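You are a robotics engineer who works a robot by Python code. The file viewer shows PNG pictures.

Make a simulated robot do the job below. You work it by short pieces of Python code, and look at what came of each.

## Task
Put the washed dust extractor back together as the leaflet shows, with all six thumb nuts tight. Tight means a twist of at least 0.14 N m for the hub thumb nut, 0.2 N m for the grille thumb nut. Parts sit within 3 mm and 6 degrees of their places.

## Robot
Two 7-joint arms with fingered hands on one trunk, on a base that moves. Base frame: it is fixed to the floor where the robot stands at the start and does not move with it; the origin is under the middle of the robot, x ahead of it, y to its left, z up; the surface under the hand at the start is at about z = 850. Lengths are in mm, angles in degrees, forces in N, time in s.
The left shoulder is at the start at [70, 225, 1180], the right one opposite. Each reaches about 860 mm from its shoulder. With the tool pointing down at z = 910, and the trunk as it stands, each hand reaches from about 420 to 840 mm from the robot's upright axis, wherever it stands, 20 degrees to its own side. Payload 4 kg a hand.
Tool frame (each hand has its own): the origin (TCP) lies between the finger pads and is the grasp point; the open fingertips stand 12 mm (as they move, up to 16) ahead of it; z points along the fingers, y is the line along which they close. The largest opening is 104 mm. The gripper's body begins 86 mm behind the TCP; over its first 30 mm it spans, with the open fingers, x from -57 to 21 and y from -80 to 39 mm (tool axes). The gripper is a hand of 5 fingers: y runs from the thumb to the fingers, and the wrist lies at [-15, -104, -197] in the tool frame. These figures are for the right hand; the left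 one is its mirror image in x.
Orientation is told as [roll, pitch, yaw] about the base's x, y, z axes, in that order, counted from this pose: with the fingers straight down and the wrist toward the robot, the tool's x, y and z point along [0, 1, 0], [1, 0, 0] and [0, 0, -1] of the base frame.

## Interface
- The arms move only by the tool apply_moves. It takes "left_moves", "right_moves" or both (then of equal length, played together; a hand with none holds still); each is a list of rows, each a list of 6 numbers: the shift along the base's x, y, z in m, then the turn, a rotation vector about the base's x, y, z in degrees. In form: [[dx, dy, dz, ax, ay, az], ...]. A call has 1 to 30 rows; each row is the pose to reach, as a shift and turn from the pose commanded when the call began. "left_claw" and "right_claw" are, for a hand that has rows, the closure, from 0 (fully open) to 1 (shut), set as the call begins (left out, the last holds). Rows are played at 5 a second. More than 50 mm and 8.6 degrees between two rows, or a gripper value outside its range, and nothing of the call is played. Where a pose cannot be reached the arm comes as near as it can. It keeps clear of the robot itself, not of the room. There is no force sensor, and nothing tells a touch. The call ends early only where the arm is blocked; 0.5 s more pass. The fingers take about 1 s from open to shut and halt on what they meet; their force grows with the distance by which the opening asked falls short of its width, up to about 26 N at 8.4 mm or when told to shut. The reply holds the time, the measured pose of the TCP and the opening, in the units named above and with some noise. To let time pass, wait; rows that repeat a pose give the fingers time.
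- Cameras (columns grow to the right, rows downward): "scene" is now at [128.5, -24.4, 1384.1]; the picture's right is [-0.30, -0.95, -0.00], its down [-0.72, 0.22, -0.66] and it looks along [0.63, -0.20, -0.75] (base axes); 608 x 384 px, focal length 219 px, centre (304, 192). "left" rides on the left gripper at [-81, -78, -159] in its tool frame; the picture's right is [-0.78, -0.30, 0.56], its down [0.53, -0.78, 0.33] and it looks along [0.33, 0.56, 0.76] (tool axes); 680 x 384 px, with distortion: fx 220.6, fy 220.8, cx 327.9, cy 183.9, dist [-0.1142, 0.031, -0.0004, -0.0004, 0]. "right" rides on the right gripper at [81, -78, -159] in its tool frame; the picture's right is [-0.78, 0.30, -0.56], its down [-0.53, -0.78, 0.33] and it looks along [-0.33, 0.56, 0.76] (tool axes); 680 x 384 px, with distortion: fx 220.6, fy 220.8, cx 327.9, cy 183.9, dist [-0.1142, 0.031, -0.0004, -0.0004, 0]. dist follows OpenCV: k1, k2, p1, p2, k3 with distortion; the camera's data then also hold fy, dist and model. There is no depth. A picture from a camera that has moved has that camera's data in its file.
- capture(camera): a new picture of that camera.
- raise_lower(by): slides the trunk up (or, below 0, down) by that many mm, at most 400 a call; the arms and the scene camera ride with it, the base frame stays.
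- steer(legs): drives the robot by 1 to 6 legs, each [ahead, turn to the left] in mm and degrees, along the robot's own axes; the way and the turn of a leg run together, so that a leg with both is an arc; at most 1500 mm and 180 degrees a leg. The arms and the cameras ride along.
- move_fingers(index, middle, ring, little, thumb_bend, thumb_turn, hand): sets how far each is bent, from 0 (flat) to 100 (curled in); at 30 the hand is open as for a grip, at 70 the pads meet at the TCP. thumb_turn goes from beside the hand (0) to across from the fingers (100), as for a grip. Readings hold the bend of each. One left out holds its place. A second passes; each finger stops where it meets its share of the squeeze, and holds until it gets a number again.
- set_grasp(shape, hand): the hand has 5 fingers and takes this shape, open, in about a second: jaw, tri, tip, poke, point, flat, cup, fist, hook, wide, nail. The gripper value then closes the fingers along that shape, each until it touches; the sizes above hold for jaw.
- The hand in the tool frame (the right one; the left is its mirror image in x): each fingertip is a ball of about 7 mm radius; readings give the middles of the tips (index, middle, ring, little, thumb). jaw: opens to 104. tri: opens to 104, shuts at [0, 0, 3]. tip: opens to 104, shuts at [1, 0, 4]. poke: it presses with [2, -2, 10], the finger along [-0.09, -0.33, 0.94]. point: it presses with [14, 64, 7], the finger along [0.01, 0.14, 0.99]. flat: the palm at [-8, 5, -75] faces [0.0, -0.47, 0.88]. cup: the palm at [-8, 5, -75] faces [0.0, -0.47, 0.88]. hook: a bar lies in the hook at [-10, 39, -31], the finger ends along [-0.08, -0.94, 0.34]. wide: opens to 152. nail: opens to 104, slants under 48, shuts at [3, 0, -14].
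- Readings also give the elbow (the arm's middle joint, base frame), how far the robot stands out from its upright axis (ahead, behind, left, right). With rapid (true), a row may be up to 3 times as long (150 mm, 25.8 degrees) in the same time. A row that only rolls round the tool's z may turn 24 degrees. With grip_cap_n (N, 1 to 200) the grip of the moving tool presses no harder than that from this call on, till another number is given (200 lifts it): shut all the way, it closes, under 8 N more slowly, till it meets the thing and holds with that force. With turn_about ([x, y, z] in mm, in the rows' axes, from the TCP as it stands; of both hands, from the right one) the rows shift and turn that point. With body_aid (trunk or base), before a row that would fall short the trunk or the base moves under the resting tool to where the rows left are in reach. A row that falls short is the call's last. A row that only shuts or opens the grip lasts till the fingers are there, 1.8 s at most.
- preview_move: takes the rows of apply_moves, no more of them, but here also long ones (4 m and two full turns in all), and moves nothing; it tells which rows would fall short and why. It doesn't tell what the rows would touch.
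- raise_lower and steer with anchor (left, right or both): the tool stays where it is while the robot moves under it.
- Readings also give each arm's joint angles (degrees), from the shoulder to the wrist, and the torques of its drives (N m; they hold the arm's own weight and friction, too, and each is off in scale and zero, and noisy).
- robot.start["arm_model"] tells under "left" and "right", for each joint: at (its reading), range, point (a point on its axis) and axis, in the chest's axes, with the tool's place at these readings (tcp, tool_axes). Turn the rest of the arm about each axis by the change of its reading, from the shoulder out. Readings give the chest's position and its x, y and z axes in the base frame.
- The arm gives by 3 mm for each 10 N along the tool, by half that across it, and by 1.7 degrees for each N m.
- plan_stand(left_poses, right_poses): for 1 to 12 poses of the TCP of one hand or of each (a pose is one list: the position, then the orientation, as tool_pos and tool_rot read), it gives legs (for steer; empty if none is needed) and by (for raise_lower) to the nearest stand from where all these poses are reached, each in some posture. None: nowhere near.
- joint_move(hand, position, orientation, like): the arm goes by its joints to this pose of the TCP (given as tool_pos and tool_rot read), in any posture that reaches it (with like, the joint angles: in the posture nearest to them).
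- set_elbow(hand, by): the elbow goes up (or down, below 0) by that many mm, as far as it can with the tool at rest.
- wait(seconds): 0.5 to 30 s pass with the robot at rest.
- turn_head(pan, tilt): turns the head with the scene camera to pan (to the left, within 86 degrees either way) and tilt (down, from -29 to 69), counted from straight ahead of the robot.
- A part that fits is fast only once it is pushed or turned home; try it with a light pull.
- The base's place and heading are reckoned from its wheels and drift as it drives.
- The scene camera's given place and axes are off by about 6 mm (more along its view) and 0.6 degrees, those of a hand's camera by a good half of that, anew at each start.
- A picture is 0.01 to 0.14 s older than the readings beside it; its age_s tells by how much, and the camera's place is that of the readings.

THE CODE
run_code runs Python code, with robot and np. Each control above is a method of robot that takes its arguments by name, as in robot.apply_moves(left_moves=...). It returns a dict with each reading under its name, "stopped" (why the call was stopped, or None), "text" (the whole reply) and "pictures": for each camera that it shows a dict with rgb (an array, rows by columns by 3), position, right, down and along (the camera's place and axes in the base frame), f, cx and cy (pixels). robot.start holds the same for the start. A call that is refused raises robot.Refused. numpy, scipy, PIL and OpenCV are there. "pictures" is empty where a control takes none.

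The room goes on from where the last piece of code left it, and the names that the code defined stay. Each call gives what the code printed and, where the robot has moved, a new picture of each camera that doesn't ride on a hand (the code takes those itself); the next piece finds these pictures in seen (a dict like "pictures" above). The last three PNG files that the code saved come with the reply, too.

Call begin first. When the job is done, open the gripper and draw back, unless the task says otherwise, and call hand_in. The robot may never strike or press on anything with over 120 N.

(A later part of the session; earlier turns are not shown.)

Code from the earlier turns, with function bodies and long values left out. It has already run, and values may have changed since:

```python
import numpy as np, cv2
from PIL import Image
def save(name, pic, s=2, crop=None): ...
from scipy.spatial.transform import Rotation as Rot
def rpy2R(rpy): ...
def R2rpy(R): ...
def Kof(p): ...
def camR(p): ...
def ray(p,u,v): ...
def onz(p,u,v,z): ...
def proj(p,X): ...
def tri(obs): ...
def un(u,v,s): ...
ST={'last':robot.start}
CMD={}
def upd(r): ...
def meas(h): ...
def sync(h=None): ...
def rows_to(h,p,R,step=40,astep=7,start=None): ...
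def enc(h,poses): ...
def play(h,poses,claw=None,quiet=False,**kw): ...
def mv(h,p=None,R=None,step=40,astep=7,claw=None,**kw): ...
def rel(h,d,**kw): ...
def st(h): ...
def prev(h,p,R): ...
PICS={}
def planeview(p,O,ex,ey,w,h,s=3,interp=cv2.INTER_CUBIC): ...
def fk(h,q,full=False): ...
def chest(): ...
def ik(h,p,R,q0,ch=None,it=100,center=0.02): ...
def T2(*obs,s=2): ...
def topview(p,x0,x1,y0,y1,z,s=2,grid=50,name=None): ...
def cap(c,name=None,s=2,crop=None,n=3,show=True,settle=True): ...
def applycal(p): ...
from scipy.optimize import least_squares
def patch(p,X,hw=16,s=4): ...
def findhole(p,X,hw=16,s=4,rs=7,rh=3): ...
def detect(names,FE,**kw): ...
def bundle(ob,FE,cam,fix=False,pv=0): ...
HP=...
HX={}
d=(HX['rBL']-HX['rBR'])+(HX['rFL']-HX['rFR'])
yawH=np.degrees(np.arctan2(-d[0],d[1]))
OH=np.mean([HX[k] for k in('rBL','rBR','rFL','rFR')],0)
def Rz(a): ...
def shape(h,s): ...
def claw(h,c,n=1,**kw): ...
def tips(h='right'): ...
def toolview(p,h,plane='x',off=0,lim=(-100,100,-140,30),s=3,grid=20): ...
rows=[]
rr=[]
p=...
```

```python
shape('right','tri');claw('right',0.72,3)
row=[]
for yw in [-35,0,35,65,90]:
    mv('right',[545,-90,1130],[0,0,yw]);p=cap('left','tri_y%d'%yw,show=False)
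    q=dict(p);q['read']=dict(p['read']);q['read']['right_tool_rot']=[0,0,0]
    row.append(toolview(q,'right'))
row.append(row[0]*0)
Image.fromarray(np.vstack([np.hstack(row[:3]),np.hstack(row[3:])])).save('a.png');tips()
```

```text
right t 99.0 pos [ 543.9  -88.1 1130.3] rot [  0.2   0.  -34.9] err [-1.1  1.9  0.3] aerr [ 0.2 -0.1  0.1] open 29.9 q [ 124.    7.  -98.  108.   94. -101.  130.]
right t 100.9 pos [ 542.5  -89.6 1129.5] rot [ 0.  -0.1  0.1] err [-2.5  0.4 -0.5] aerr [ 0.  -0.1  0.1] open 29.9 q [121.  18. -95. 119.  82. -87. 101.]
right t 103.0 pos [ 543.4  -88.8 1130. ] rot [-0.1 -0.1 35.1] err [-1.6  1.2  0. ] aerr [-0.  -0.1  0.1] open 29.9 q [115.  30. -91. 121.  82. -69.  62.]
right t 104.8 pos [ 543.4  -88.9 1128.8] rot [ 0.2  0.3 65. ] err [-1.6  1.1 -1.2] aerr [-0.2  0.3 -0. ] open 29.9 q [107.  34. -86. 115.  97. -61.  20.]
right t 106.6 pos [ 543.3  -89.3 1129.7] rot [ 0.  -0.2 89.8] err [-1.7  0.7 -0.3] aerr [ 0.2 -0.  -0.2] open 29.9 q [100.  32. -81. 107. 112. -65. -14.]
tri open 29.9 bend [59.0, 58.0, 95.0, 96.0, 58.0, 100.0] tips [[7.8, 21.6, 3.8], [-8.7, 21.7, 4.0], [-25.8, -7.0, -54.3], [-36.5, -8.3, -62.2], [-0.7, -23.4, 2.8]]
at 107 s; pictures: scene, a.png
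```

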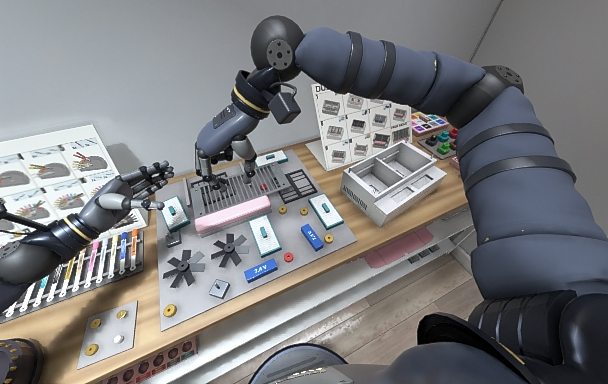

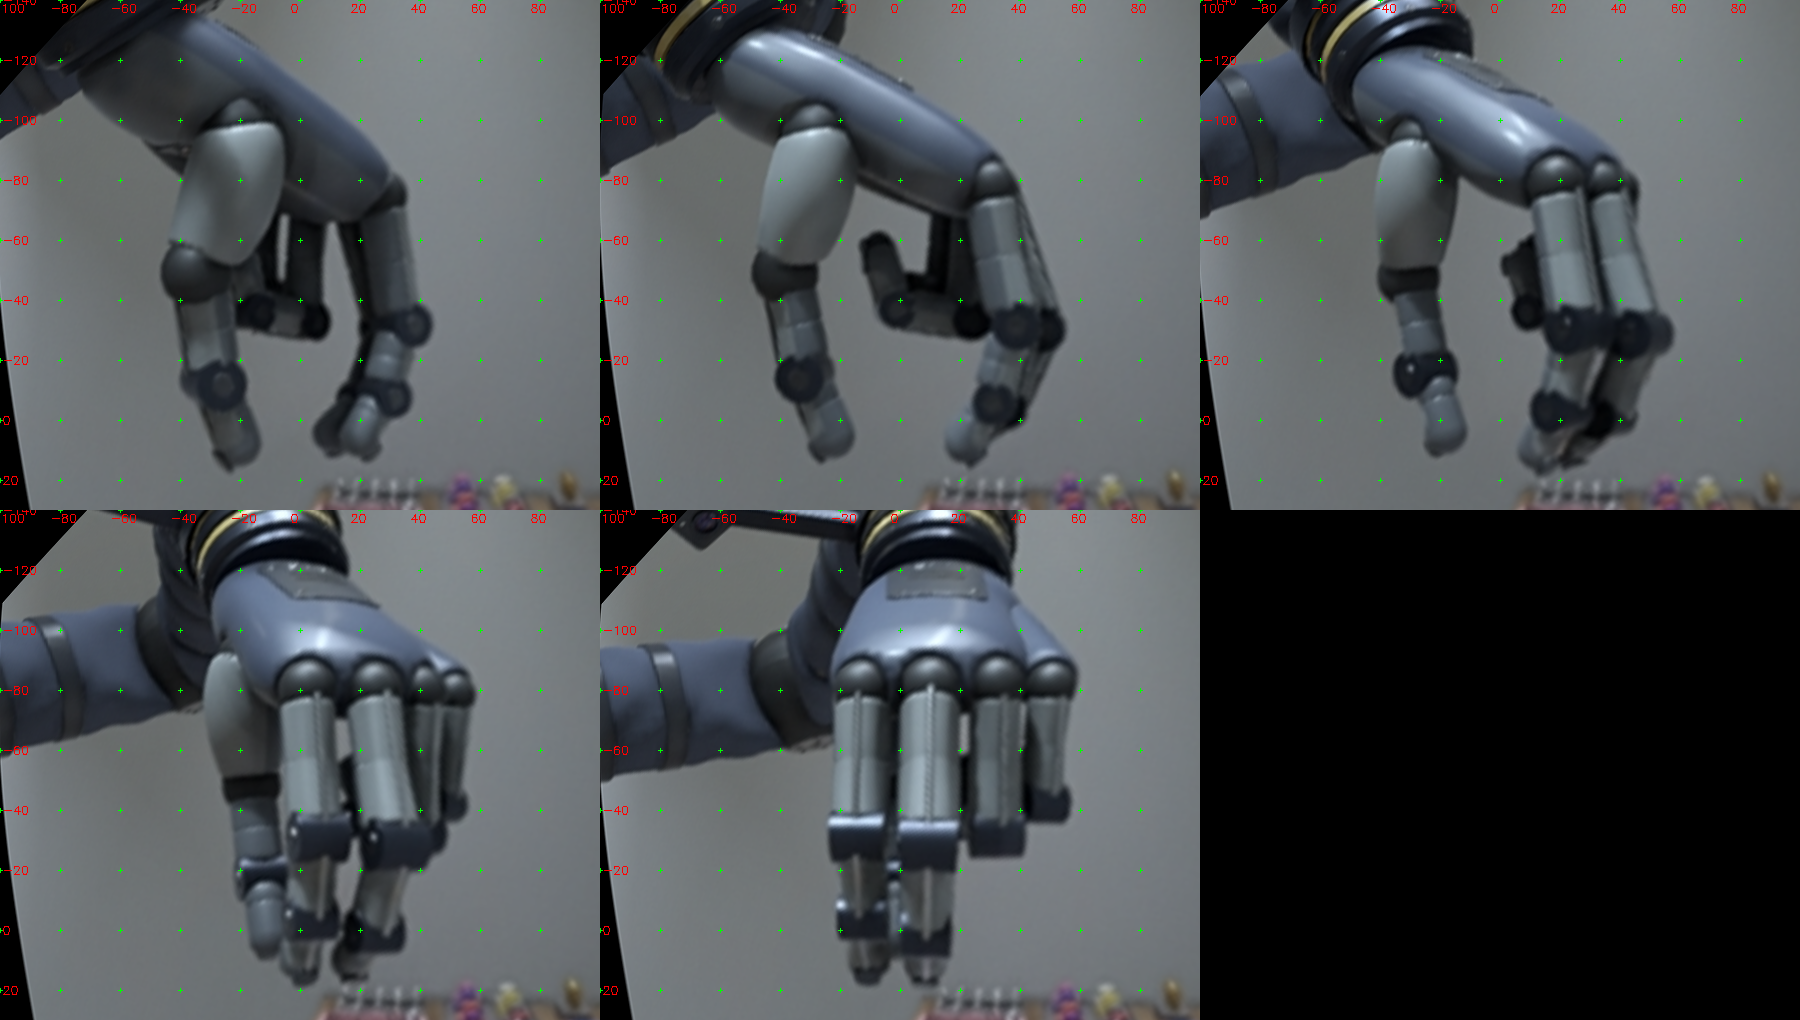

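```python
mv('right',[560,-200,1130],[0,0,20])
mv('left',[480,300,1180],[0,0,0])
def zoom(p,X,hw=40,s=6):
    u,v=proj(p,X)[0]; u0=int(round(u))-hw;v0=int(round(v))-hw
    M=np.array([[s,0,-(u0)*s],[0,s,-(v0)*s]],float)
    im=cv2.warpAffine(p['rgb'],M,(2*hw*s,2*hw*s),flags=cv2.INTER_CUBIC)
    return im,(u0,v0,s)
def zooms(items,cols=4,hw=40,s=6,name='a',wire=None):
    ims=[];Z=[]
    for n,X in items:
        p=PICS[n];im,z=zoom(p,X,hw,s);Z.append((n,z))
        if wire is not None:
            for a,b in (wire(n) if callable(wire) else wire):
                pts=(proj(p,np.linspace(a,b,8))-z[:2])*s
                cv2.polylines(im,[np.round(pts*16).astype(np.int32)],False,(0,255,0),1,cv2.LINE_AA,4)
        cv2.putText(im,n,(3,14),0,0.5,(255,255,0),1);ims.append(im)
    while len(ims)%cols: ims.append(ims[0]*0)
    Image.fromarray(np.vstack([np.hstack(ims[i:i+cols]) for i in range(0,len(ims),cols)])).save(name+'.png')
    ST['Z']=(Z,cols,2*hw*s)
def zp(u,v,Zs=None):
    Z,cols,W=Zs or ST['Z'];i=int(v//W)*cols+int(u//W);n,(u0,v0,s)=Z[i]
    return PICS[n],u0+(u%W)/s,v0+(v%W)/s
zooms([(n,[463,14,880]) for n in ['c2','c3','c4','c5','c6','c8']]+[(n,[640,133,880]) for n in ['c2','c4','c5','c8']]+[(n,[563,-17,870]) for n in ['c2','c0']],hw=40,s=6)
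```

```text
right t 109.5 pos [ 560.3 -199.8 1130.7] rot [ 0.2 -0.2 20.1] err [0.3 0.2 0.7] aerr [ 0.3 -0.1  0.1] open 29.9 q [116.  47. -92. 128.  81. -74.  65.]
left t 112.7 pos [ 481.6  300.  1178.7] rot [0.1 0.  0.3] err [ 1.6  0.  -1.3] aerr [0.1 0.  0.3] open 103.5 q [ 44. 122. -23. 128. 109. -61.  24.]
at 113 s; pictures: scene, a.png
```

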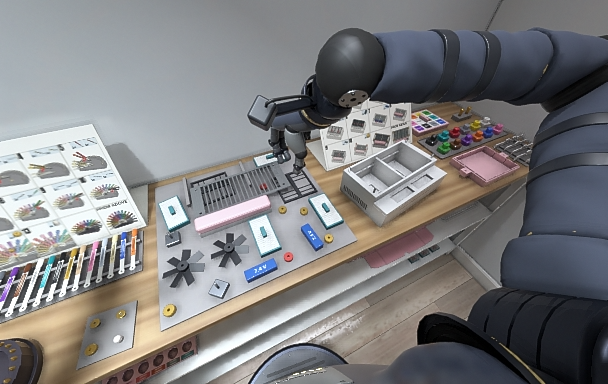

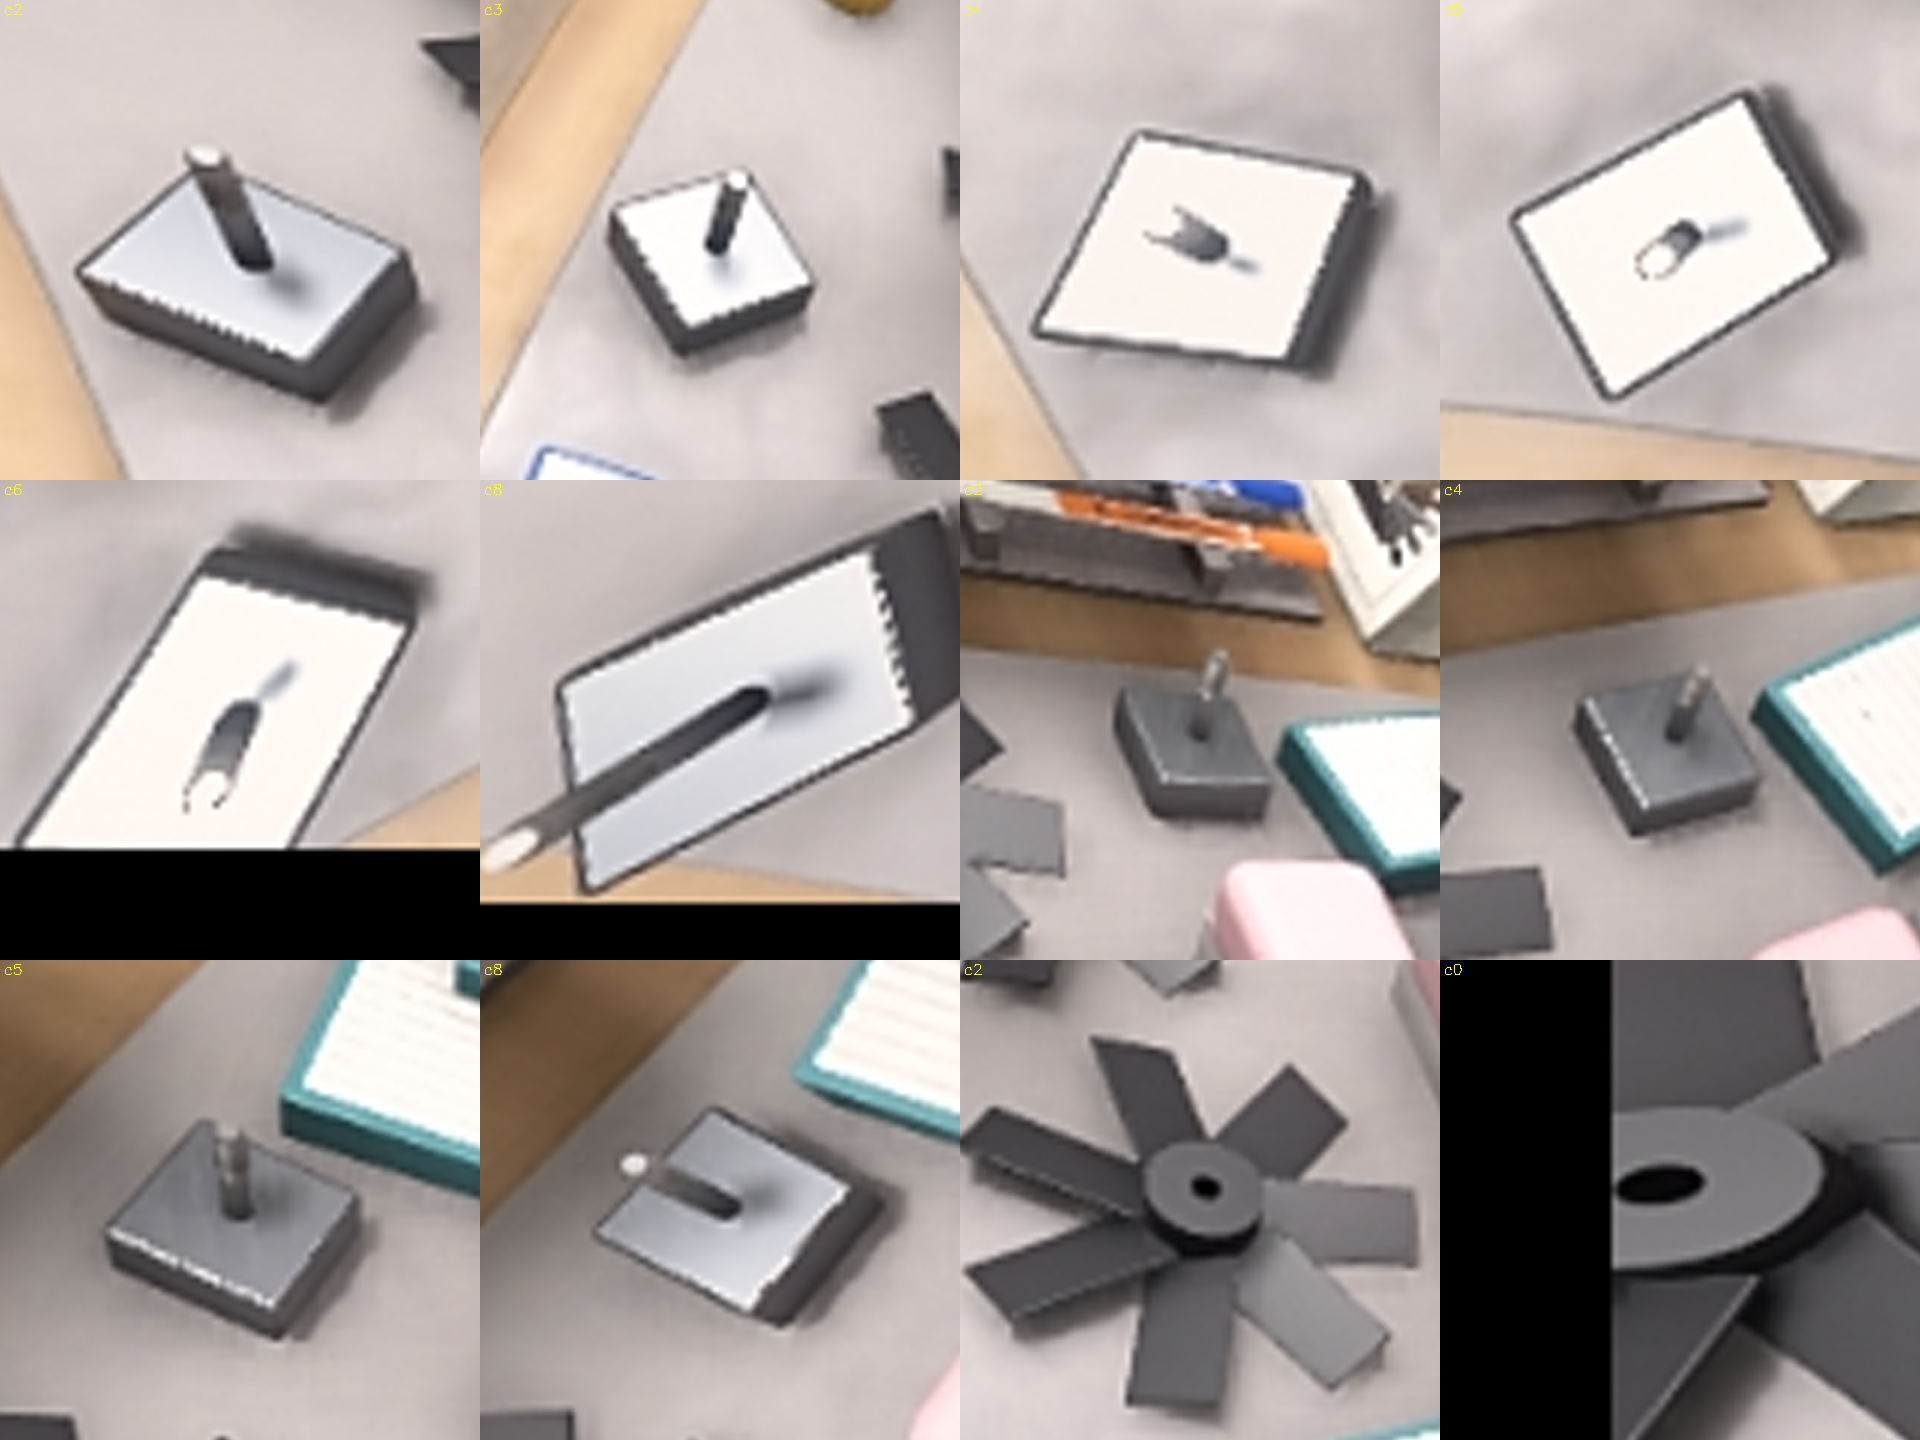

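```python
def TZ(*pts): return tri([zp(u,v) for u,v in pts])
print('A top',TZ((204,158),(736,181),(1658,262),(506,850),(203,795)))
print('A base',TZ((254,262),(717,246),(1212,245),(1686,233),(241,713),(755,697)))
print('B top',TZ((1218,657),(1701,673),(230,1133),(635,1164)))
print('B base',TZ((1200,735),(1676,734),(238,1211),(728,1208)))
for nm,pts in [('A c4',[(1138,128),(1365,170),(1291,362),(1030,334)]),('A c5',[(1747,89),(1837,259),(1610,404),(1507,219)]),('B c5',[(207,1119),(358,1194),(273,1308),(104,1232)]),('B c8',[(712,1107),(853,1190),(752,1315),(592,1231)])]:
    Q=np.array([onz(*zp(u,v),874) for u,v in pts]);print(nm,Q.mean(0),[round(np.linalg.norm(Q[i]-Q[i-1]),1) for i in range(4)],[round(np.degrees(np.arctan2(*(Q[i]-Q[i-1])[[1,0]]))%90,1) for i in range(4)])
print('low corner c2',onz(*zp(310,364),874),onz(*zp(322,404),860), 'c3',onz(*zp(692,329),874),onz(*zp(682,356),860))
```

```text
A top (array([462.2,  14.6, 903.4]), [1.2, 0.1, 0.6, 0.6, 1.0])
A base (array([463.2,  14.2, 874.6]), [0.4, 0.9, 1.0, 0.4, 0.5, 0.4])
B top (array([639.4, 132.6, 903.5]), [0.5, 0.9, 0.5, 0.9])
B base (array([639.6, 132.6, 875.5]), [0.4, 0.6, 0.6, 0.4])
A c4 [463.7  13.3 874. ] [np.float64(35.3), np.float64(34.6), np.float64(34.9), np.float64(35.1)] [np.float64(56.8), np.float64(57.2), np.float64(57.6), np.float64(57.8)]
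A c5 [462.6  14.3 874. ] [np.float64(35.6), np.float64(34.6), np.float64(34.8), np.float64(34.9)] [np.float64(57.4), np.float64(56.5), np.float64(57.9), np.float64(57.8)]
B c5 [639.8 133.5 874. ] [np.float64(35.1), np.float64(33.1), np.float64(34.6), np.float64(33.8)] [np.float64(7.6), np.float64(8.3), np.float64(8.7), np.float64(9.2)]
B c8 [639.  133.2 874. ] [np.float64(34.1), np.float64(34.9), np.float64(33.2), np.float64(36.0)] [np.float64(7.2), np.float64(6.5), np.float64(9.0), np.float64(8.1)]
low corner c2 [469.3  -9.6 874. ] [468.5  -9.6 860. ] c3 [468.5  -8.1 874. ] [468.1  -8.4 860. ]
at 113 s; pictures: none, as the robot has not moved
```

```python
HD=dict(ra=69.5,rb=147,zt=945,ia=63.5,ib=127.5,so=24,si=19,sb=66,zs=865,zf=861,sa=119,zsh=923,pa0=80,pa1=108.5,pb0=7,pb1=90,la=57.5,zl=914,zd=935,db=3,sta=52,stb=138,zst=962)
def hpts(D):
    g=dict(D);P={}
    for k,sa,sb in [('BL',1,1),('BR',1,-1),('FL',-1,1),('FR',-1,-1)]:
        P['r'+k]=[sa*g['ra'],sb*g['rb'],g['zt']];P['i'+k]=[sa*g['ia'],sb*g['ib'],g['zt']]
        P['L'+k]=[sa*g['so'],g['sb']+sb*g['so'],g['zs']];P['R'+k]=[sa*g['so'],-g['sb']+sb*g['so'],g['zs']]
        P['st'+k+'top']=[sa*g['sta'],sb*g['stb'],g['zst']]
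        a=-g['pa0'] if sa>0 else -g['pa1']
        P['pL'+k]=[a,g['pb1'] if sb>0 else g['pb0'],g['zsh']];P['pR'+k]=[a,-g['pb0'] if sb>0 else -g['pb1'],g['zsh']]
    P['sFL']=[-g['sa'],g['rb'],g['zsh']];P['sFR']=[-g['sa'],-g['rb'],g['zsh']]
    P['ledgeBL']=[g['la'],g['ib'],g['zl']];P['ledgeBR']=[g['la'],-g['ib'],g['zl']];P['divB']=[g['ia'],0,g['zd']];P['floorBL']=[g['ia'],g['ib'],g['zf']]
    return {k:np.array(v,float) for k,v in P.items()}
def H2W(X,H=None):
    H=HOUS if H is None else H
    return np.array(X,float)@Rz(H[2]).T+[H[0],H[1],0]
def W2H(X,H=None):
    H=HOUS if H is None else H
    return (np.array(X,float)-[H[0],H[1],0])@Rz(H[2])
def pert(p,d):
    q=dict(p);R=Rot.from_rotvec(np.array(d[3:])/1000).as_matrix()@camR(p)
    q['position']=np.array(p['position'])+d[:3];q['right'],q['down'],q['along']=R.T;return q
names=['h%d'%i for i in range(5)];dk=list(HD)
def res(x):
    H=x[:3];D=dict(zip(dk,x[3:3+len(dk)]));pv=x[3+len(dk):].reshape(-1,6);P=hpts(D);out=[]
    ps={n:pert(PICS[n],pv[i]) for i,n in enumerate(names)}
    for k,o in HP.items():
        for n,u,v in o: out.append(proj(ps[n],H2W(P[k],H))[0]-un(u,v,2 if n=='h4' else 2.5))
    return np.r_[np.concatenate(out),(pv/[1,1,1,3,3,3]).ravel()*0.5,(x[3:3+len(dk)]-[HD[k] for k in dk])*0.02]
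s=least_squares(res,np.r_[664.2,-558.9,17.5,[HD[k] for k in dk],np.zeros(30)],loss='soft_l1',f_scale=0.5)
HOUS=s.x[:3].copy();HD=dict(zip(dk,s.x[3:3+len(dk)]));PV=s.x[3+len(dk):].reshape(-1,6)
print(HOUS,{k:round(float(v),1) for k,v in HD.items()});print(PV,np.sqrt((s.fun**2).mean()))
def rect(a0,a1,b0,b1,z): 
    c=[np.array(x,float) for x in([a0,b0,z],[a1,b0,z],[a1,b1,z],[a0,b1,z])];return [(c[i-1],c[i]) for i in range(4)]
def hwire(D=None):
    g=D or HD
    W=rect(-g['ra'],g['ra'],-g['rb'],g['rb'],g['zt'])+rect(-g['ia'],g['ia'],-g['ib'],g['ib'],g['zt'])
    for s in(1,-1):
        for k in('so','si'): W+=rect(-g[k],g[k],s*g['sb']-g[k],s*g['sb']+g[k],g['zs'])
        W+=rect(-g['pa1'],-g['pa0'],s*g['pb0'],s*g['pb1'],g['zsh'])
        W+=[(np.array([s*g['la'],-g['ib'],g['zl']]),np.array([s*g['la'],g['ib'],g['zl']]))]
        W+=[(np.array([-g['ia'],s*g['db'],g['zd']]),np.array([g['ia'],s*g['db'],g['zd']]))]
        for t in(1,-1): W+=[(np.array([s*g['sta'],t*g['stb'],g['zt']]),np.array([s*g['sta'],t*g['stb'],g['zst']]))]
    W+=rect(-g['sa'],-g['ra'],-g['rb'],g['rb'],g['zsh'])
    return W
def overlay(p,W,s=3,crop=None,col=(0,255,0),im=None):
    x0,y0,x1,y1=crop or (0,0,p['rgb'].shape[1],p['rgb'].shape[0])
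    if im is None: im=cv2.warpAffine(p['rgb'],np.array([[s,0,-x0*s],[0,s,-y0*s]],float),(int((x1-x0)*s),int((y1-y0)*s)),flags=cv2.INTER_CUBIC)
    for a,b in W:
        X=np.linspace(a,b,12);c=(X-p['position'])@camR(p);ok=(c[:,2]>1)&(np.hypot(c[:,0],c[:,1])<2.3*c[:,2])
        if ok.sum()<2: continue
        pts=(proj(p,X[ok])-[x0,y0])*s
        cv2.polylines(im,[np.round(pts*16).astype(np.int32)],False,col,1,cv2.LINE_AA,4)
    return im
def hW(H=None,D=None): return [(H2W(a,H),H2W(b,H)) for a,b in hwire(D)]
Image.fromarray(overlay(pert(PICS['h2'],PV[2]),hW(),5,(0,120,350,380))).save('a.png')
q=pert(PICS['h0'],PV[0])
def hview(p,z,a0,a1,b0,b1,s=6,grid=10,H=None):
    H=HOUS if H is None else H
    R=Rz(H[2]);im=planeview(p,H2W([a1,b1,z],H),-R[:,1],-R[:,0],b1-b0,a1-a0,s).copy()
    if grid:
      for a in np.arange(np.ceil(a0/grid)*grid,a1,grid):
        v=int(round((a1-a)*s));cv2.putText(im,str(int(a)),(2,v+4),0,0.4,(255,0,0),1)
        for b in np.arange(np.ceil(b0/grid)*grid,b1,grid): cv2.drawMarker(im,(int(round((b1-b)*s)),v),(0,200,0),cv2.MARKER_CROSS,5,1)
      for b in np.arange(np.ceil(b0/grid)*grid,b1,grid): cv2.putText(im,str(int(b)),(int(round((b1-b)*s))-10,12),0,0.4,(255,0,0),1)
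    return im
Image.fromarray(np.vstack([np.hstack([hview(pert(PICS[n],PV[i]),HD['zs'],-32,32,sg*66-32,sg*66+32,7) for i,n in enumerate(names[:4])]) for sg in(1,-1)])).save('b.png')
```

```text
[ 664.4 -559.5   17.6] {'ra': 69.3, 'rb': 147.0, 'zt': 944.8, 'ia': 63.1, 'ib': 128.6, 'so': 24.2, 'si': 19.0, 'sb': 66.8, 'zs': 863.9, 'zf': 860.8, 'sa': 119.1, 'zsh': 920.5, 'pa0': 79.9, 'pa1': 108.4, 'pb0': 6.7, 'pb1': 90.4, 'la': 59.8, 'zl': 907.7, 'zd': 932.7, 'db': 3.0, 'sta': 52.7, 'stb': 138.9, 'zst': 959.7}
[[-0.2  0.3 -0.1  1.2 -1.2 -1.7]
 [-0.6 -0.6 -0.4 -0.5  1.7  0.5]
 [ 0.4  0.6 -1.  -0.9  1.5  0.1]
 [ 0.8 -0.1  0.9 -2.6 -1.  -0.6]
 [-0.4 -0.3  0.6  0.1  2.9  0.8]] 0.5978871112360374
at 113 s; pictures: a.png, b.png
```

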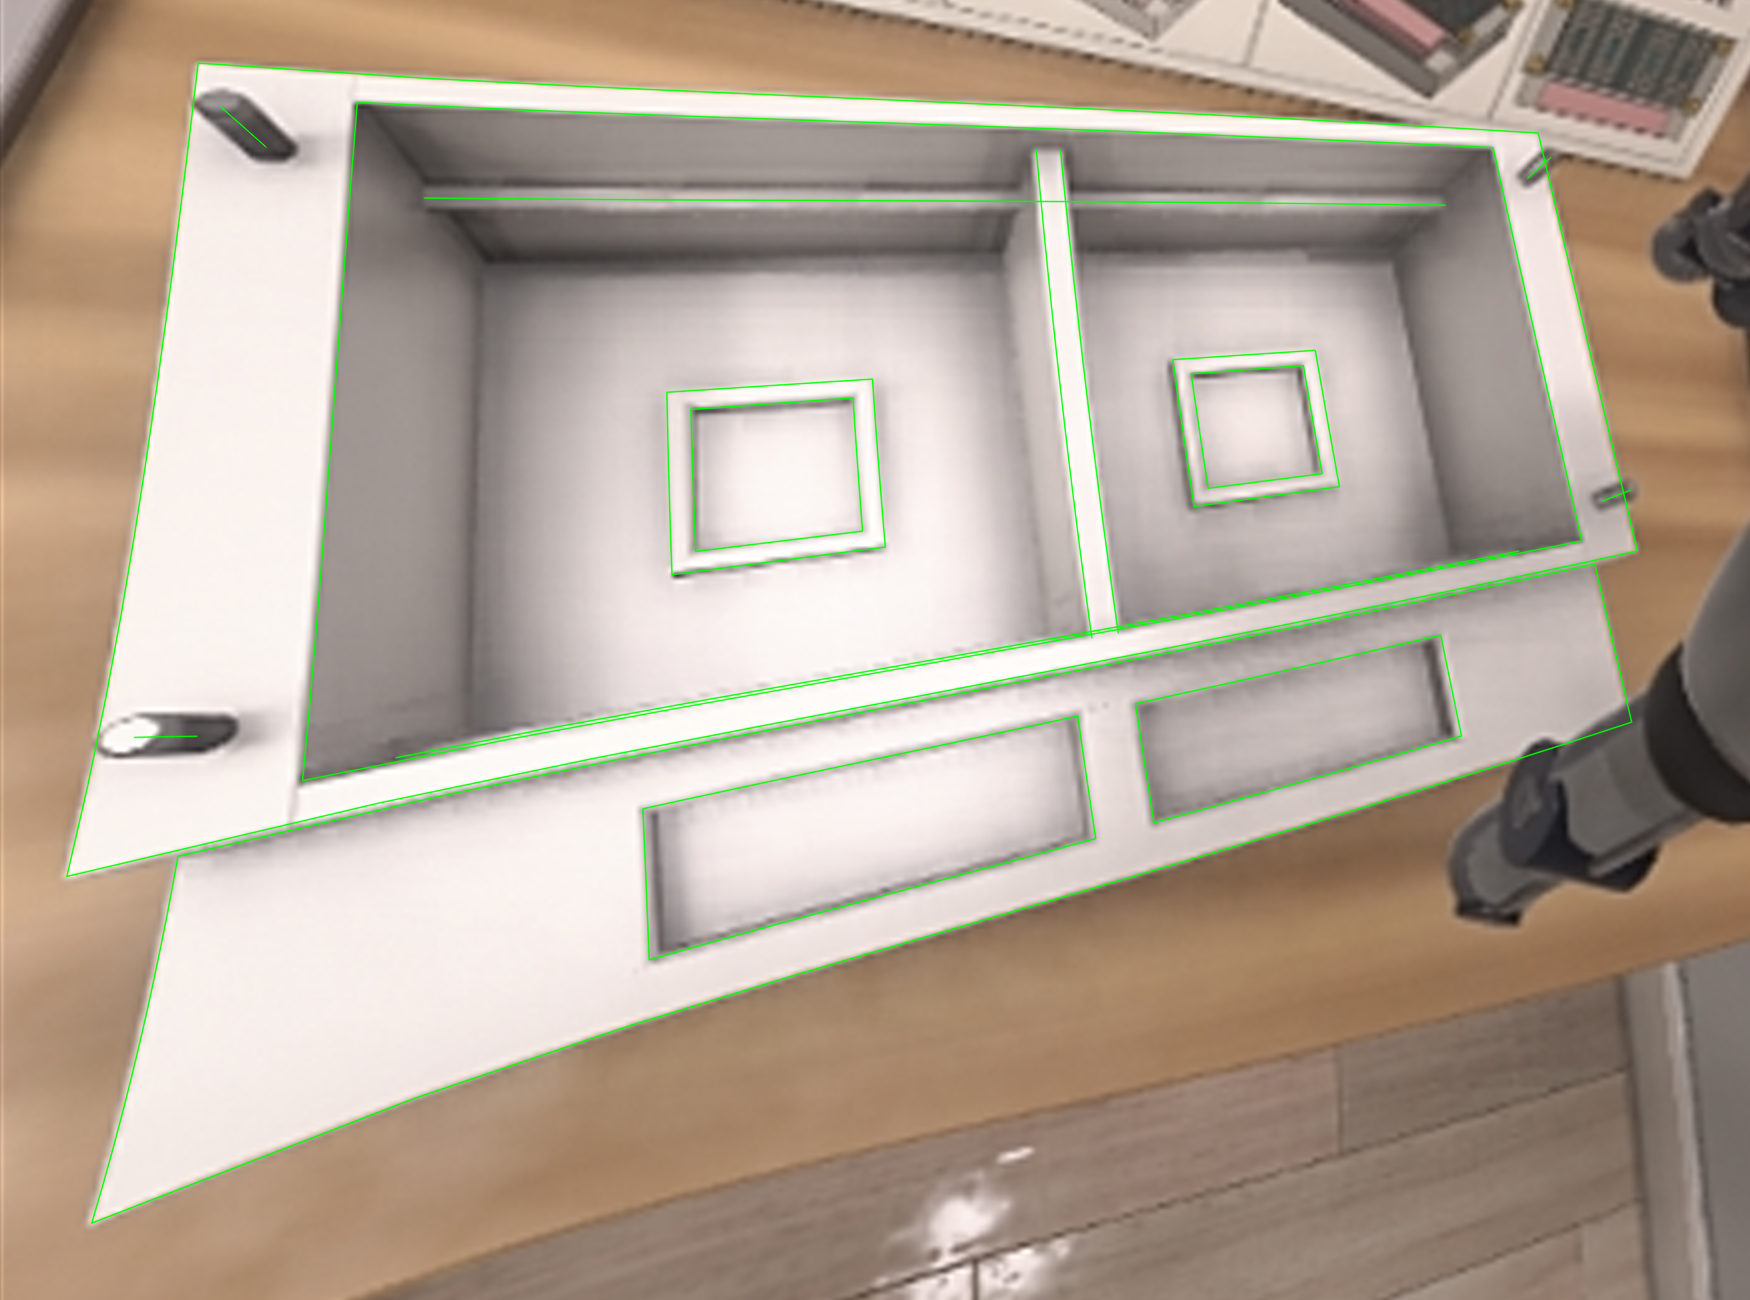

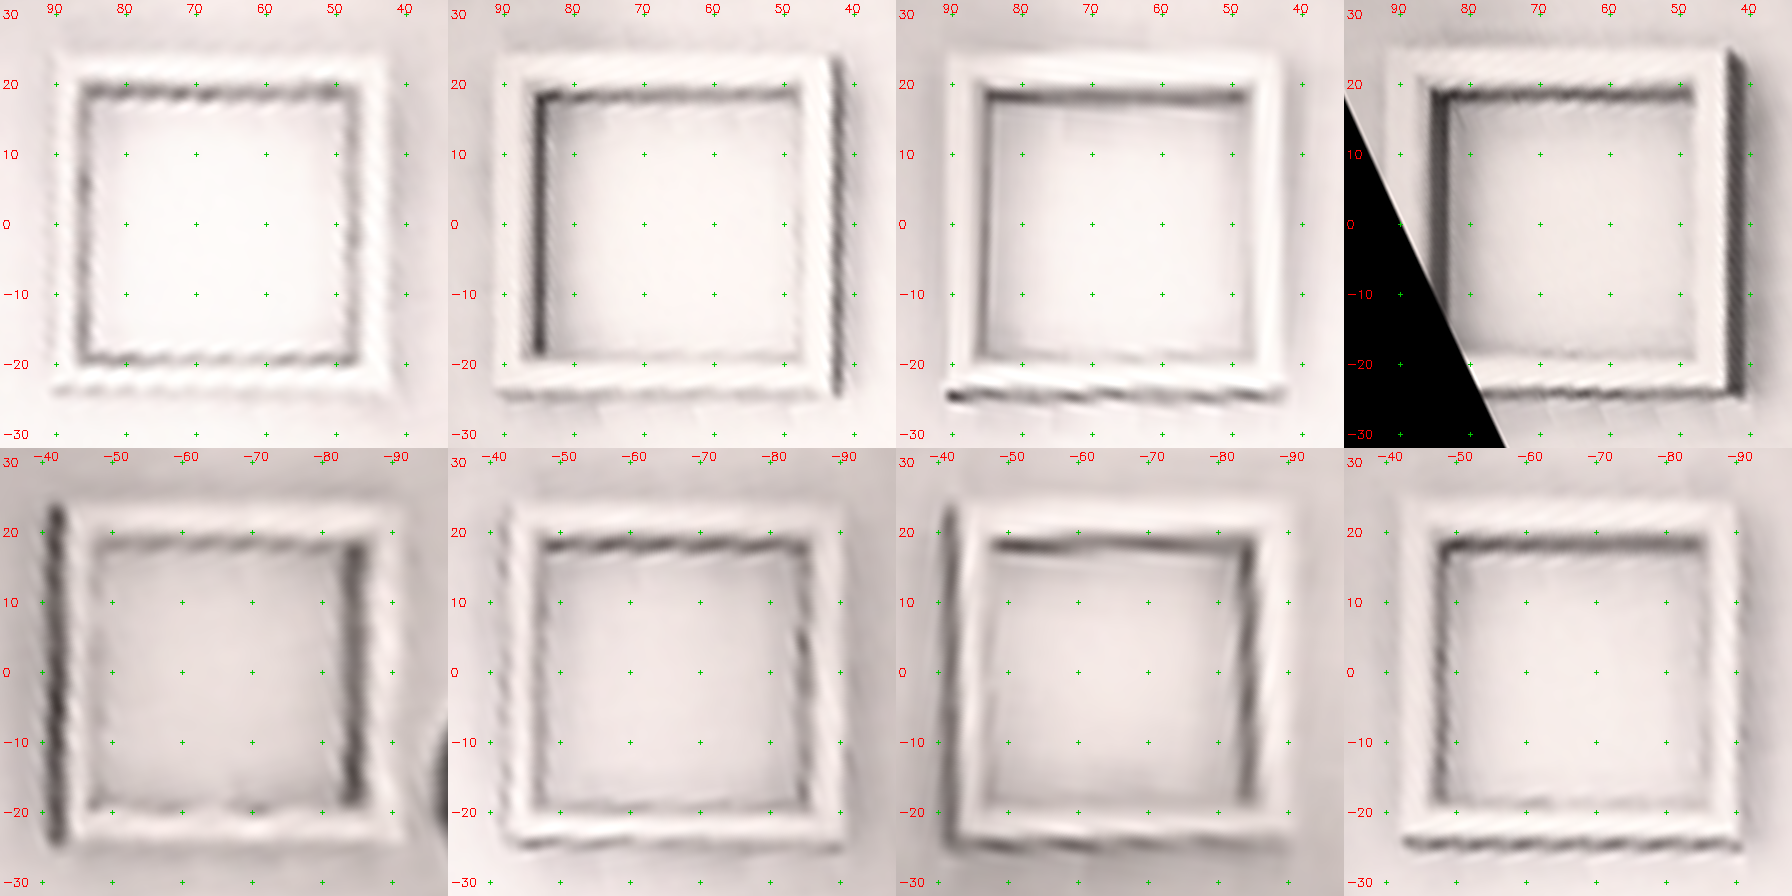

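```python
def wait(t=0.5): return upd(robot.wait(seconds=t))
def toR(R):
    R=np.array(R,float); return rpy2R(R) if R.shape==(3,) else R
def go(h,p=None,R=None,tol=0.4,atol=0.25,n=3,quiet=False,**kw):
    p=CMD[h][0].copy() if p is None else np.array(p,float); R=CMD[h][1].copy() if R is None else toR(R)
    r=mv(h,p,R,quiet=True,**kw)
    for i in range(n):
        if r['stopped']: break
        wait(0.5);pm,Rm=meas(h)
        if np.abs(pm-p).max()<tol and np.degrees(np.linalg.norm(Rot.from_matrix(Rm@R.T).as_rotvec()))<atol: break
        if np.linalg.norm(pm-p)>8: print('LARGE ERR',pm-p);break
        sync(h); r=mv(h,p,R,quiet=True)
    if not quiet: st(h)
    return r
def wrench(h,dt):
    r=ST['last'];c,Rc=chest();P,Rq,pts,axs=fk(h,r[h+'_joint angles'],True)
    J=np.r_[np.cross(axs,(P-pts)/1000).T,axs.T]
    Wt=1/np.array([.08,.08,.06,.03,.012,.012,.012])
    return -np.linalg.lstsq(J.T*Wt[:,None],np.array(dt)*Wt,rcond=None)[0]
def tq(h): return np.array(ST['last'][h+'_joint torques'])
def descend(h,dz,step=1.0,thr=0.6,log=True,d=None):
    d=np.array([0,0,-1.]) if d is None else np.array(d,float)
    e0=None;t0=tq(h);tp0=np.array(ST['last'][h+'_fingertips'])
    e0=meas(h)[0]-CMD[h][0]
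    for i in range(int(round(dz/step))):
        r=play(h,[(CMD[h][0]+d*step,CMD[h][1])],quiet=True)
        e=meas(h)[0]-CMD[h][0]-e0;tp=np.array(ST['last'][h+'_fingertips'])
        if log: print('z %.1f'%meas(h)[0][2],'e',e,'dtq',np.round((tq(h)-t0)*100).astype(int),'dtip',(tp-tp0)[[0,1,4]].ravel(),'op',ST['last'][h+'_opening'])
        if -(e@d)>thr or r['stopped']: return True
    return False
claw('right',0.58,2);tips()
go('right',[560,-195,960],[0,0,10])
go('right',[565,-190,885],[0,0,10])
p=cap('right','a',2)
```

```text
tri open 43.3 bend [53.0, 53.0, 95.0, 96.0, 53.0, 100.0] tips [[7.8, 29.3, 4.2], [-8.8, 29.5, 4.0], [-25.8, -7.0, -54.3], [-36.5, -8.3, -62.2], [0.2, -29.1, 3.3]]
right t 119.2 pos [ 560.6 -193.5  960.6] rot [ 0.1  0.2 10.1] err [0.6 1.5 0.6] aerr [0.1 0.2 0.1] open 43.3 q [  96.   41. -107.  132.   47.  -74.   90.]
right t 123.0 pos [ 565.9 -189.4  885.3] rot [ 0.1  0.2 10. ] err [0.9 0.6 0.3] aerr [ 0.1  0.2 -0. ] open 43.5 q [  86.   38. -112.  127.   34.  -71.   94.]
at 124 s; pictures: scene, a.png
```

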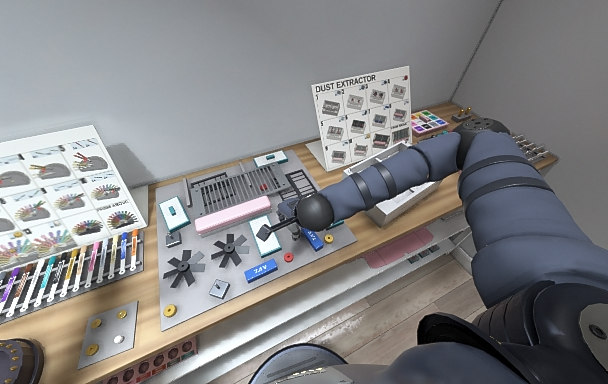

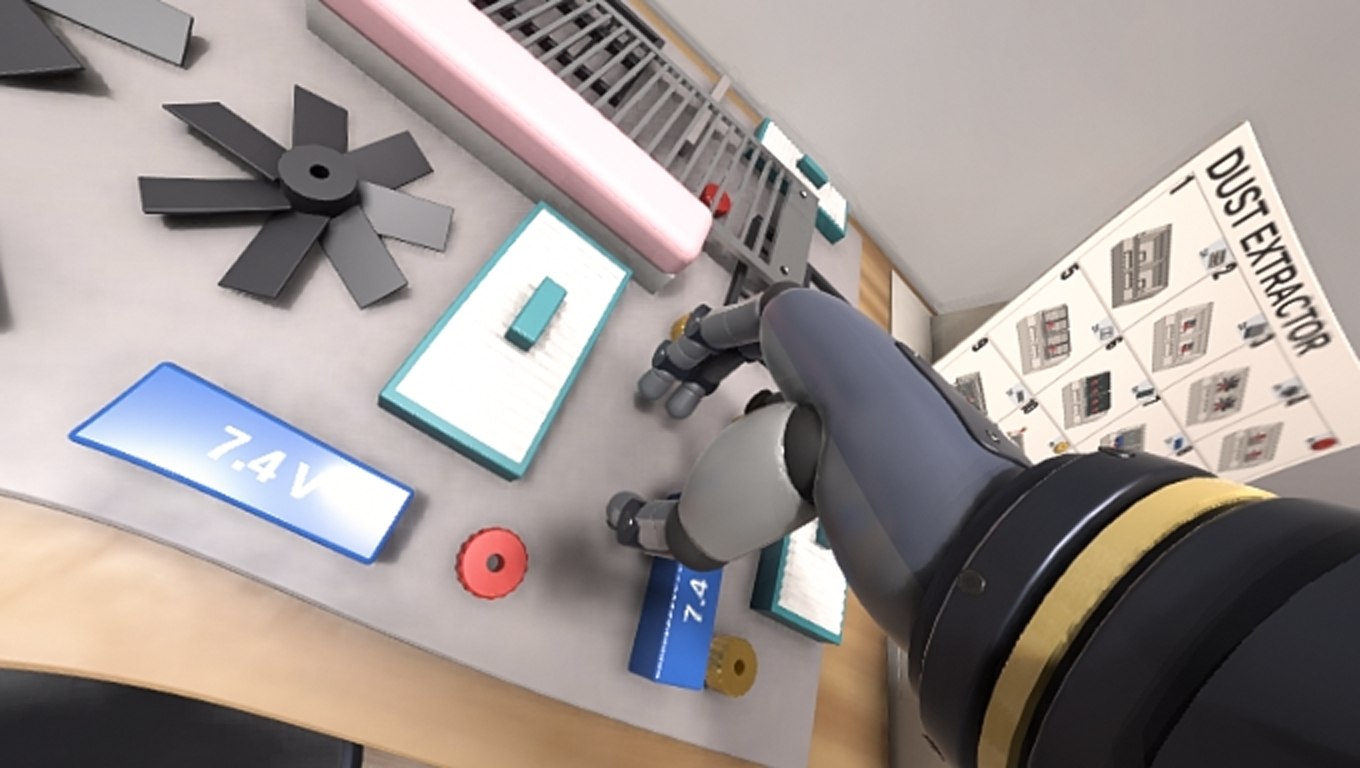

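```python
print(ST['last']['right_elbow'],ST['last']['chest position'])
rel('right',[0,0,-5]);wait(0.5);st('right')
descend('right',12,1.0,thr=1.3);st('right')
```

```text
[453.4, -516.3, 1179.7] [115.7, -98.5, 1205.3]
right t 124.1 pos [ 564.6 -189.5  879.5] rot [ 0.1  0.2 10. ] err [-0.4  0.5 -0.5] aerr [ 0.1  0.2 -0. ] open 43.5 q [  87.   38. -113.  127.   34.  -70.   95.]
right t 124.6 pos [ 564.5 -189.7  879.4] rot [ 0.1  0.2 10. ] err [-0.5  0.3 -0.6] aerr [ 0.1  0.2 -0. ] open 43.5 q [  87.   38. -113.  127.   34.  -70.   95.]
z 879.2 e [ 0.4 -0.6  0.8] dtq [-20 -71 -12 -27  -8   7   3] dtip [0. 0. 0. 0. 0. 0. 0. 0. 0.] op 43.5
z 877.2 e [-0.6  0.3 -0.2] dtq [-11 -60 -15  23  -8  -8   3] dtip [0. 0. 0. 0. 0. 0. 0. 0. 0.] op 43.5
z 876.8 e [-1.   0.5  0.4] dtq [-22 -57 -16 -20  -8   5   1] dtip [0. 0. 0. 0. 0. 0. 0. 0. 0.] op 43.5
z 875.5 e [0.3 1.1 0.1] dtq [-27 -62 -15 -13 -10   5   2] dtip [0. 0. 0. 0. 0. 0. 0. 0. 0.] op 43.5
z 873.6 e [-1.   0.4 -0.8] dtq [-18 -62 -21 -21 -11   8   4] dtip [0. 0. 0. 0. 0. 0. 0. 0. 0.] op 43.5
z 873.5 e [-0.3 -0.3  0.1] dtq [-27 -61 -15 -12  -8   6   3] dtip [0. 0. 0. 0. 0. 0. 0. 0. 0.] op 43.5
z 873.4 e [-0.4 -0.3  1. ] dtq [ 19 -44   4  20   0  -1  -2] dtip [0. 0. 0. 0. 0. 0. 0. 0. 0.] op 43.5
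z 871.8 e [1.1 0.  0.4] dtq [-15 -59  -9 -12  -8   6   3] dtip [0. 0. 0. 0. 0. 0. 0. 0. 0.] op 43.5
z 870.9 e [ 0.3 -0.8  0.5] dtq [-28 -36 -30   0  23 -18  -1] dtip [0. 0. 0. 0. 0. 0. 0. 0. 0.] op 43.5
z 870.6 e [ 0.6 -0.7  1.2] dtq [-122  -62  -76   29   12   13    4] dtip [ 0.   0.   0.   0.  -1.9  0.5  0.   0.   0. ] op 43.5
z 870.4 e [ 0.6 -1.   2. ] dtq [-161  -22  -68  -14   16   34   -4] dtip [ 0.   0.   0.   0.6 -0.6  0.   0.   0.   0. ] op 44.6
right t 130.0 pos [ 565.1 -190.7  870.4] rot [ 0.   0.1 10. ] err [ 0.1 -0.7  1.4] aerr [-0.   0.1  0. ] open 44.6 q [  86.   38. -114.  126.   32.  -70.   95.]
at 130 s; pictures: scene
```

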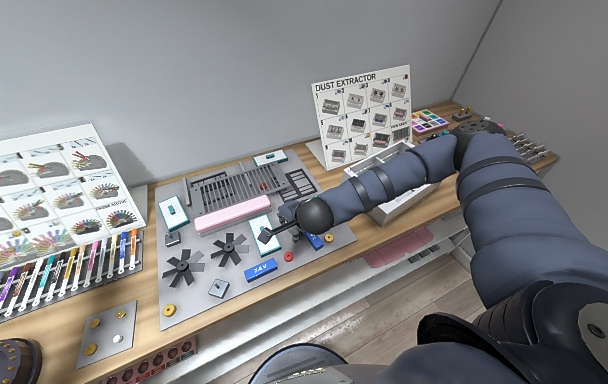

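```python
rel('right',[0,0,90]);sync('right')
claw('right',0.5,2)
go('right',[463,14,960],[0,0,57.4])
go('right',[463,14,915],[0,0,57.4]);tips()
def tview(p,z,hw=40,s=8,grid=10,h='right',c=(0,0),tipsz=True):
    r=p['read'];P=np.array(r[h+'_tool_pos']);R=rpy2R(r[h+'_tool_rot'])
    ey=R[:,1].copy();ey[2]=0;ey/=np.linalg.norm(ey);ex=np.array([-ey[1],ey[0],0])
    O=np.array([P[0],P[1],z])+ex*c[0]+ey*c[1]
    im=planeview(p,O+ex*hw+ey*hw,-ex,-ey,2*hw,2*hw,s).copy()
    f=lambda x,y:(int(round((hw+c[0]-x)*s)),int(round((hw+c[1]-y)*s)))
    gx=np.arange(np.ceil((c[0]-hw)/grid)*grid,c[0]+hw,grid);gy=np.arange(np.ceil((c[1]-hw)/grid)*grid,c[1]+hw,grid)
    for x in gx:
        cv2.putText(im,str(int(x)),(f(x,0)[0]-8,12),0,0.4,(255,0,0),1)
        for y in gy: cv2.drawMarker(im,f(x,y),(0,220,0),cv2.MARKER_CROSS,15 if x==0 and y==0 else 5,1)
    for y in gy: cv2.putText(im,str(int(y)),(2,f(0,y)[1]+4),0,0.4,(255,0,0),1)
    if tipsz:
        for t in r[h+'_fingertips']:
            if t[2]>-25:
                w=R@np.array(t);cv2.circle(im,f(w@ex,w@ey),7*s,(255,255,0),1)
    return im
def out(ims,name='a',cols=None):
    if isinstance(ims,np.ndarray): ims=[ims]
    ims=list(ims);cols=cols or len(ims)
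    H=max(i.shape[0] for i in ims);W=max(i.shape[1] for i in ims)
    ims=[np.pad(i,((0,H-i.shape[0]),(0,W-i.shape[1]),(0,0))) for i in ims]
    while len(ims)%cols: ims.append(ims[0]*0)
    Image.fromarray(np.vstack([np.hstack(ims[i:i+cols]) for i in range(0,len(ims),cols)])).save(name+'.png')
p=cap('right','b',2);out(tview(p,874,50))
```

```text
right t 131.2 pos [ 563.9 -189.8  958. ] rot [ 0.1  0.2 10. ] err [-1.1  0.2 -1. ] aerr [ 0.1  0.2 -0. ] open 45.2 q [  98.   40. -108.  131.   48.  -73.   91.]
right t 137.1 pos [463.   14.2 959.4] rot [-0.4 -0.5 57.5] err [ 0.   0.2 -0.6] aerr [ 0.2 -0.6  0.1] open 50.8 q [  96.   11. -104.  123.   52.  -58.   69.]
right t 140.9 pos [463.5  12.5 915. ] rot [-0.5  0.2 57.9] err [ 0.5 -1.5  0. ] aerr [-0.4 -0.3  0.5] open 50.8 q [  91.   10. -108.  121.   45.  -57.   69.]
tri open 50.8 bend [50.0, 50.0, 95.0, 96.0, 51.0, 100.0] tips [[8.2, 32.5, 4.2], [-9.2, 32.8, 4.2], [-25.8, -7.0, -54.3], [-36.5, -8.3, -62.2], [0.1, -34.3, 3.0]]
at 141 s; pictures: scene, b.png, a.png
```

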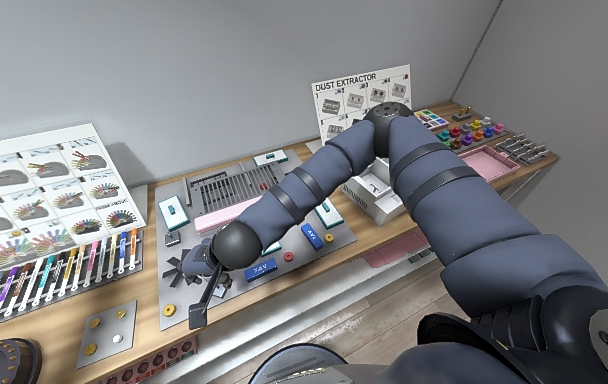

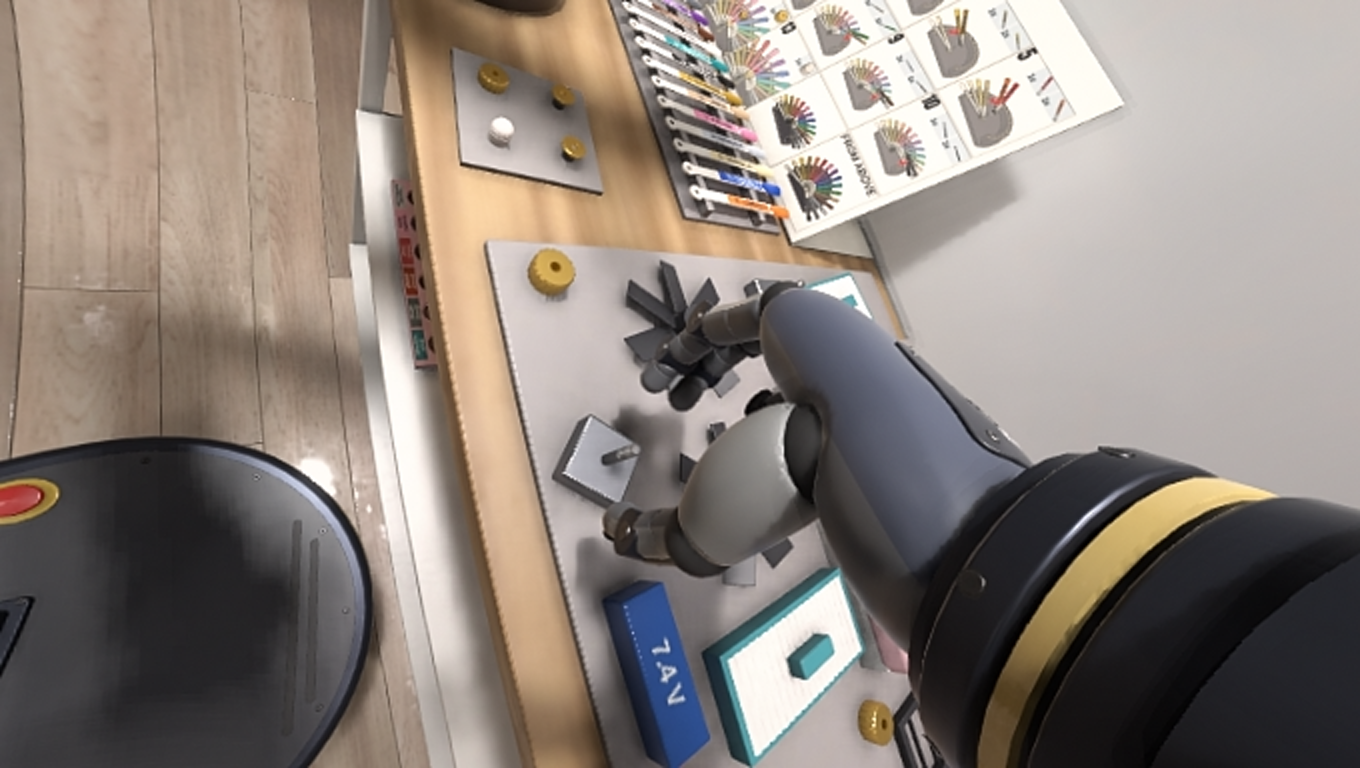

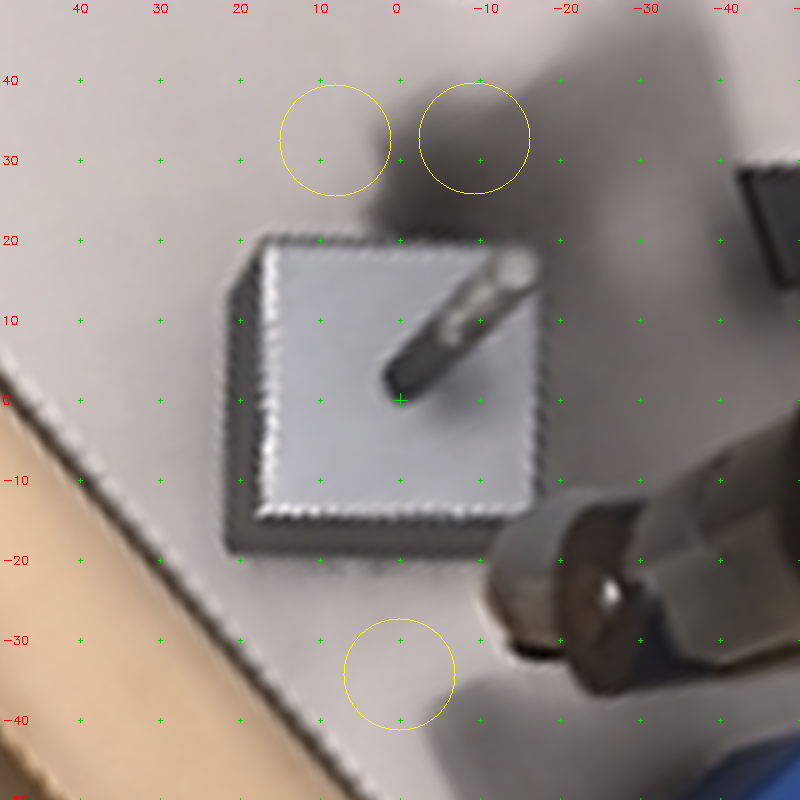

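```python
def toolxy(p,x,y,h='right'):
    r=p['read'];P=np.array(r[h+'_tool_pos']);R=rpy2R(r[h+'_tool_rot'])
    ey=R[:,1].copy();ey[2]=0;ey/=np.linalg.norm(ey);ex=np.array([-ey[1],ey[0],0]);return (P+ex*x+ey*y)[:2]
c=toolxy(p,-0.3,2.8);print(c)
go('right',[*c,885],[0,0,57.4],step=15,tol=0.7)
go('right',[*c,873.5],[0,0,57.4],step=8,tol=0.7)
p0=cap('right')
claw('right',1.0,3,grip_cap_n=10);tips();st('right')
p=cap('right','b',2);out([tview(p0,874,50),tview(p,874,50)])
```

```text
[465.1  14.6]
right t 145.4 pos [465.4  14.  885.5] rot [ 0.   0.2 57.4] err [ 0.3 -0.6  0.5] aerr [-0.2  0.1 -0. ] open 50.8 q [  86.   10. -111.  119.   40.  -55.   70.]
right t 149.2 pos [465.7  12.8 874.5] rot [ 0.3 -0.2 57.9] err [ 0.6 -1.8  1. ] aerr [0.3 0.1 0.5] open 50.8 q [  86.   10. -112.  118.   38.  -54.   71.]
tri open 32.5 bend [58.0, 59.0, 98.0, 100.0, 57.0, 100.0] tips [[8.0, 22.5, 4.2], [-8.5, 21.8, 4.1], [-24.7, -7.5, -59.7], [-35.8, -7.2, -66.0], [0.3, -23.8, 2.9]]
right t 151.4 pos [466.3  13.3 874.1] rot [ 0.2 -0.2 57.7] err [ 1.2 -1.3  0.6] aerr [0.3 0.1 0.3] open 32.5 q [  86.   10. -112.  118.   38.  -54.   71.]
at 152 s; pictures: scene, b.png, a.png
```

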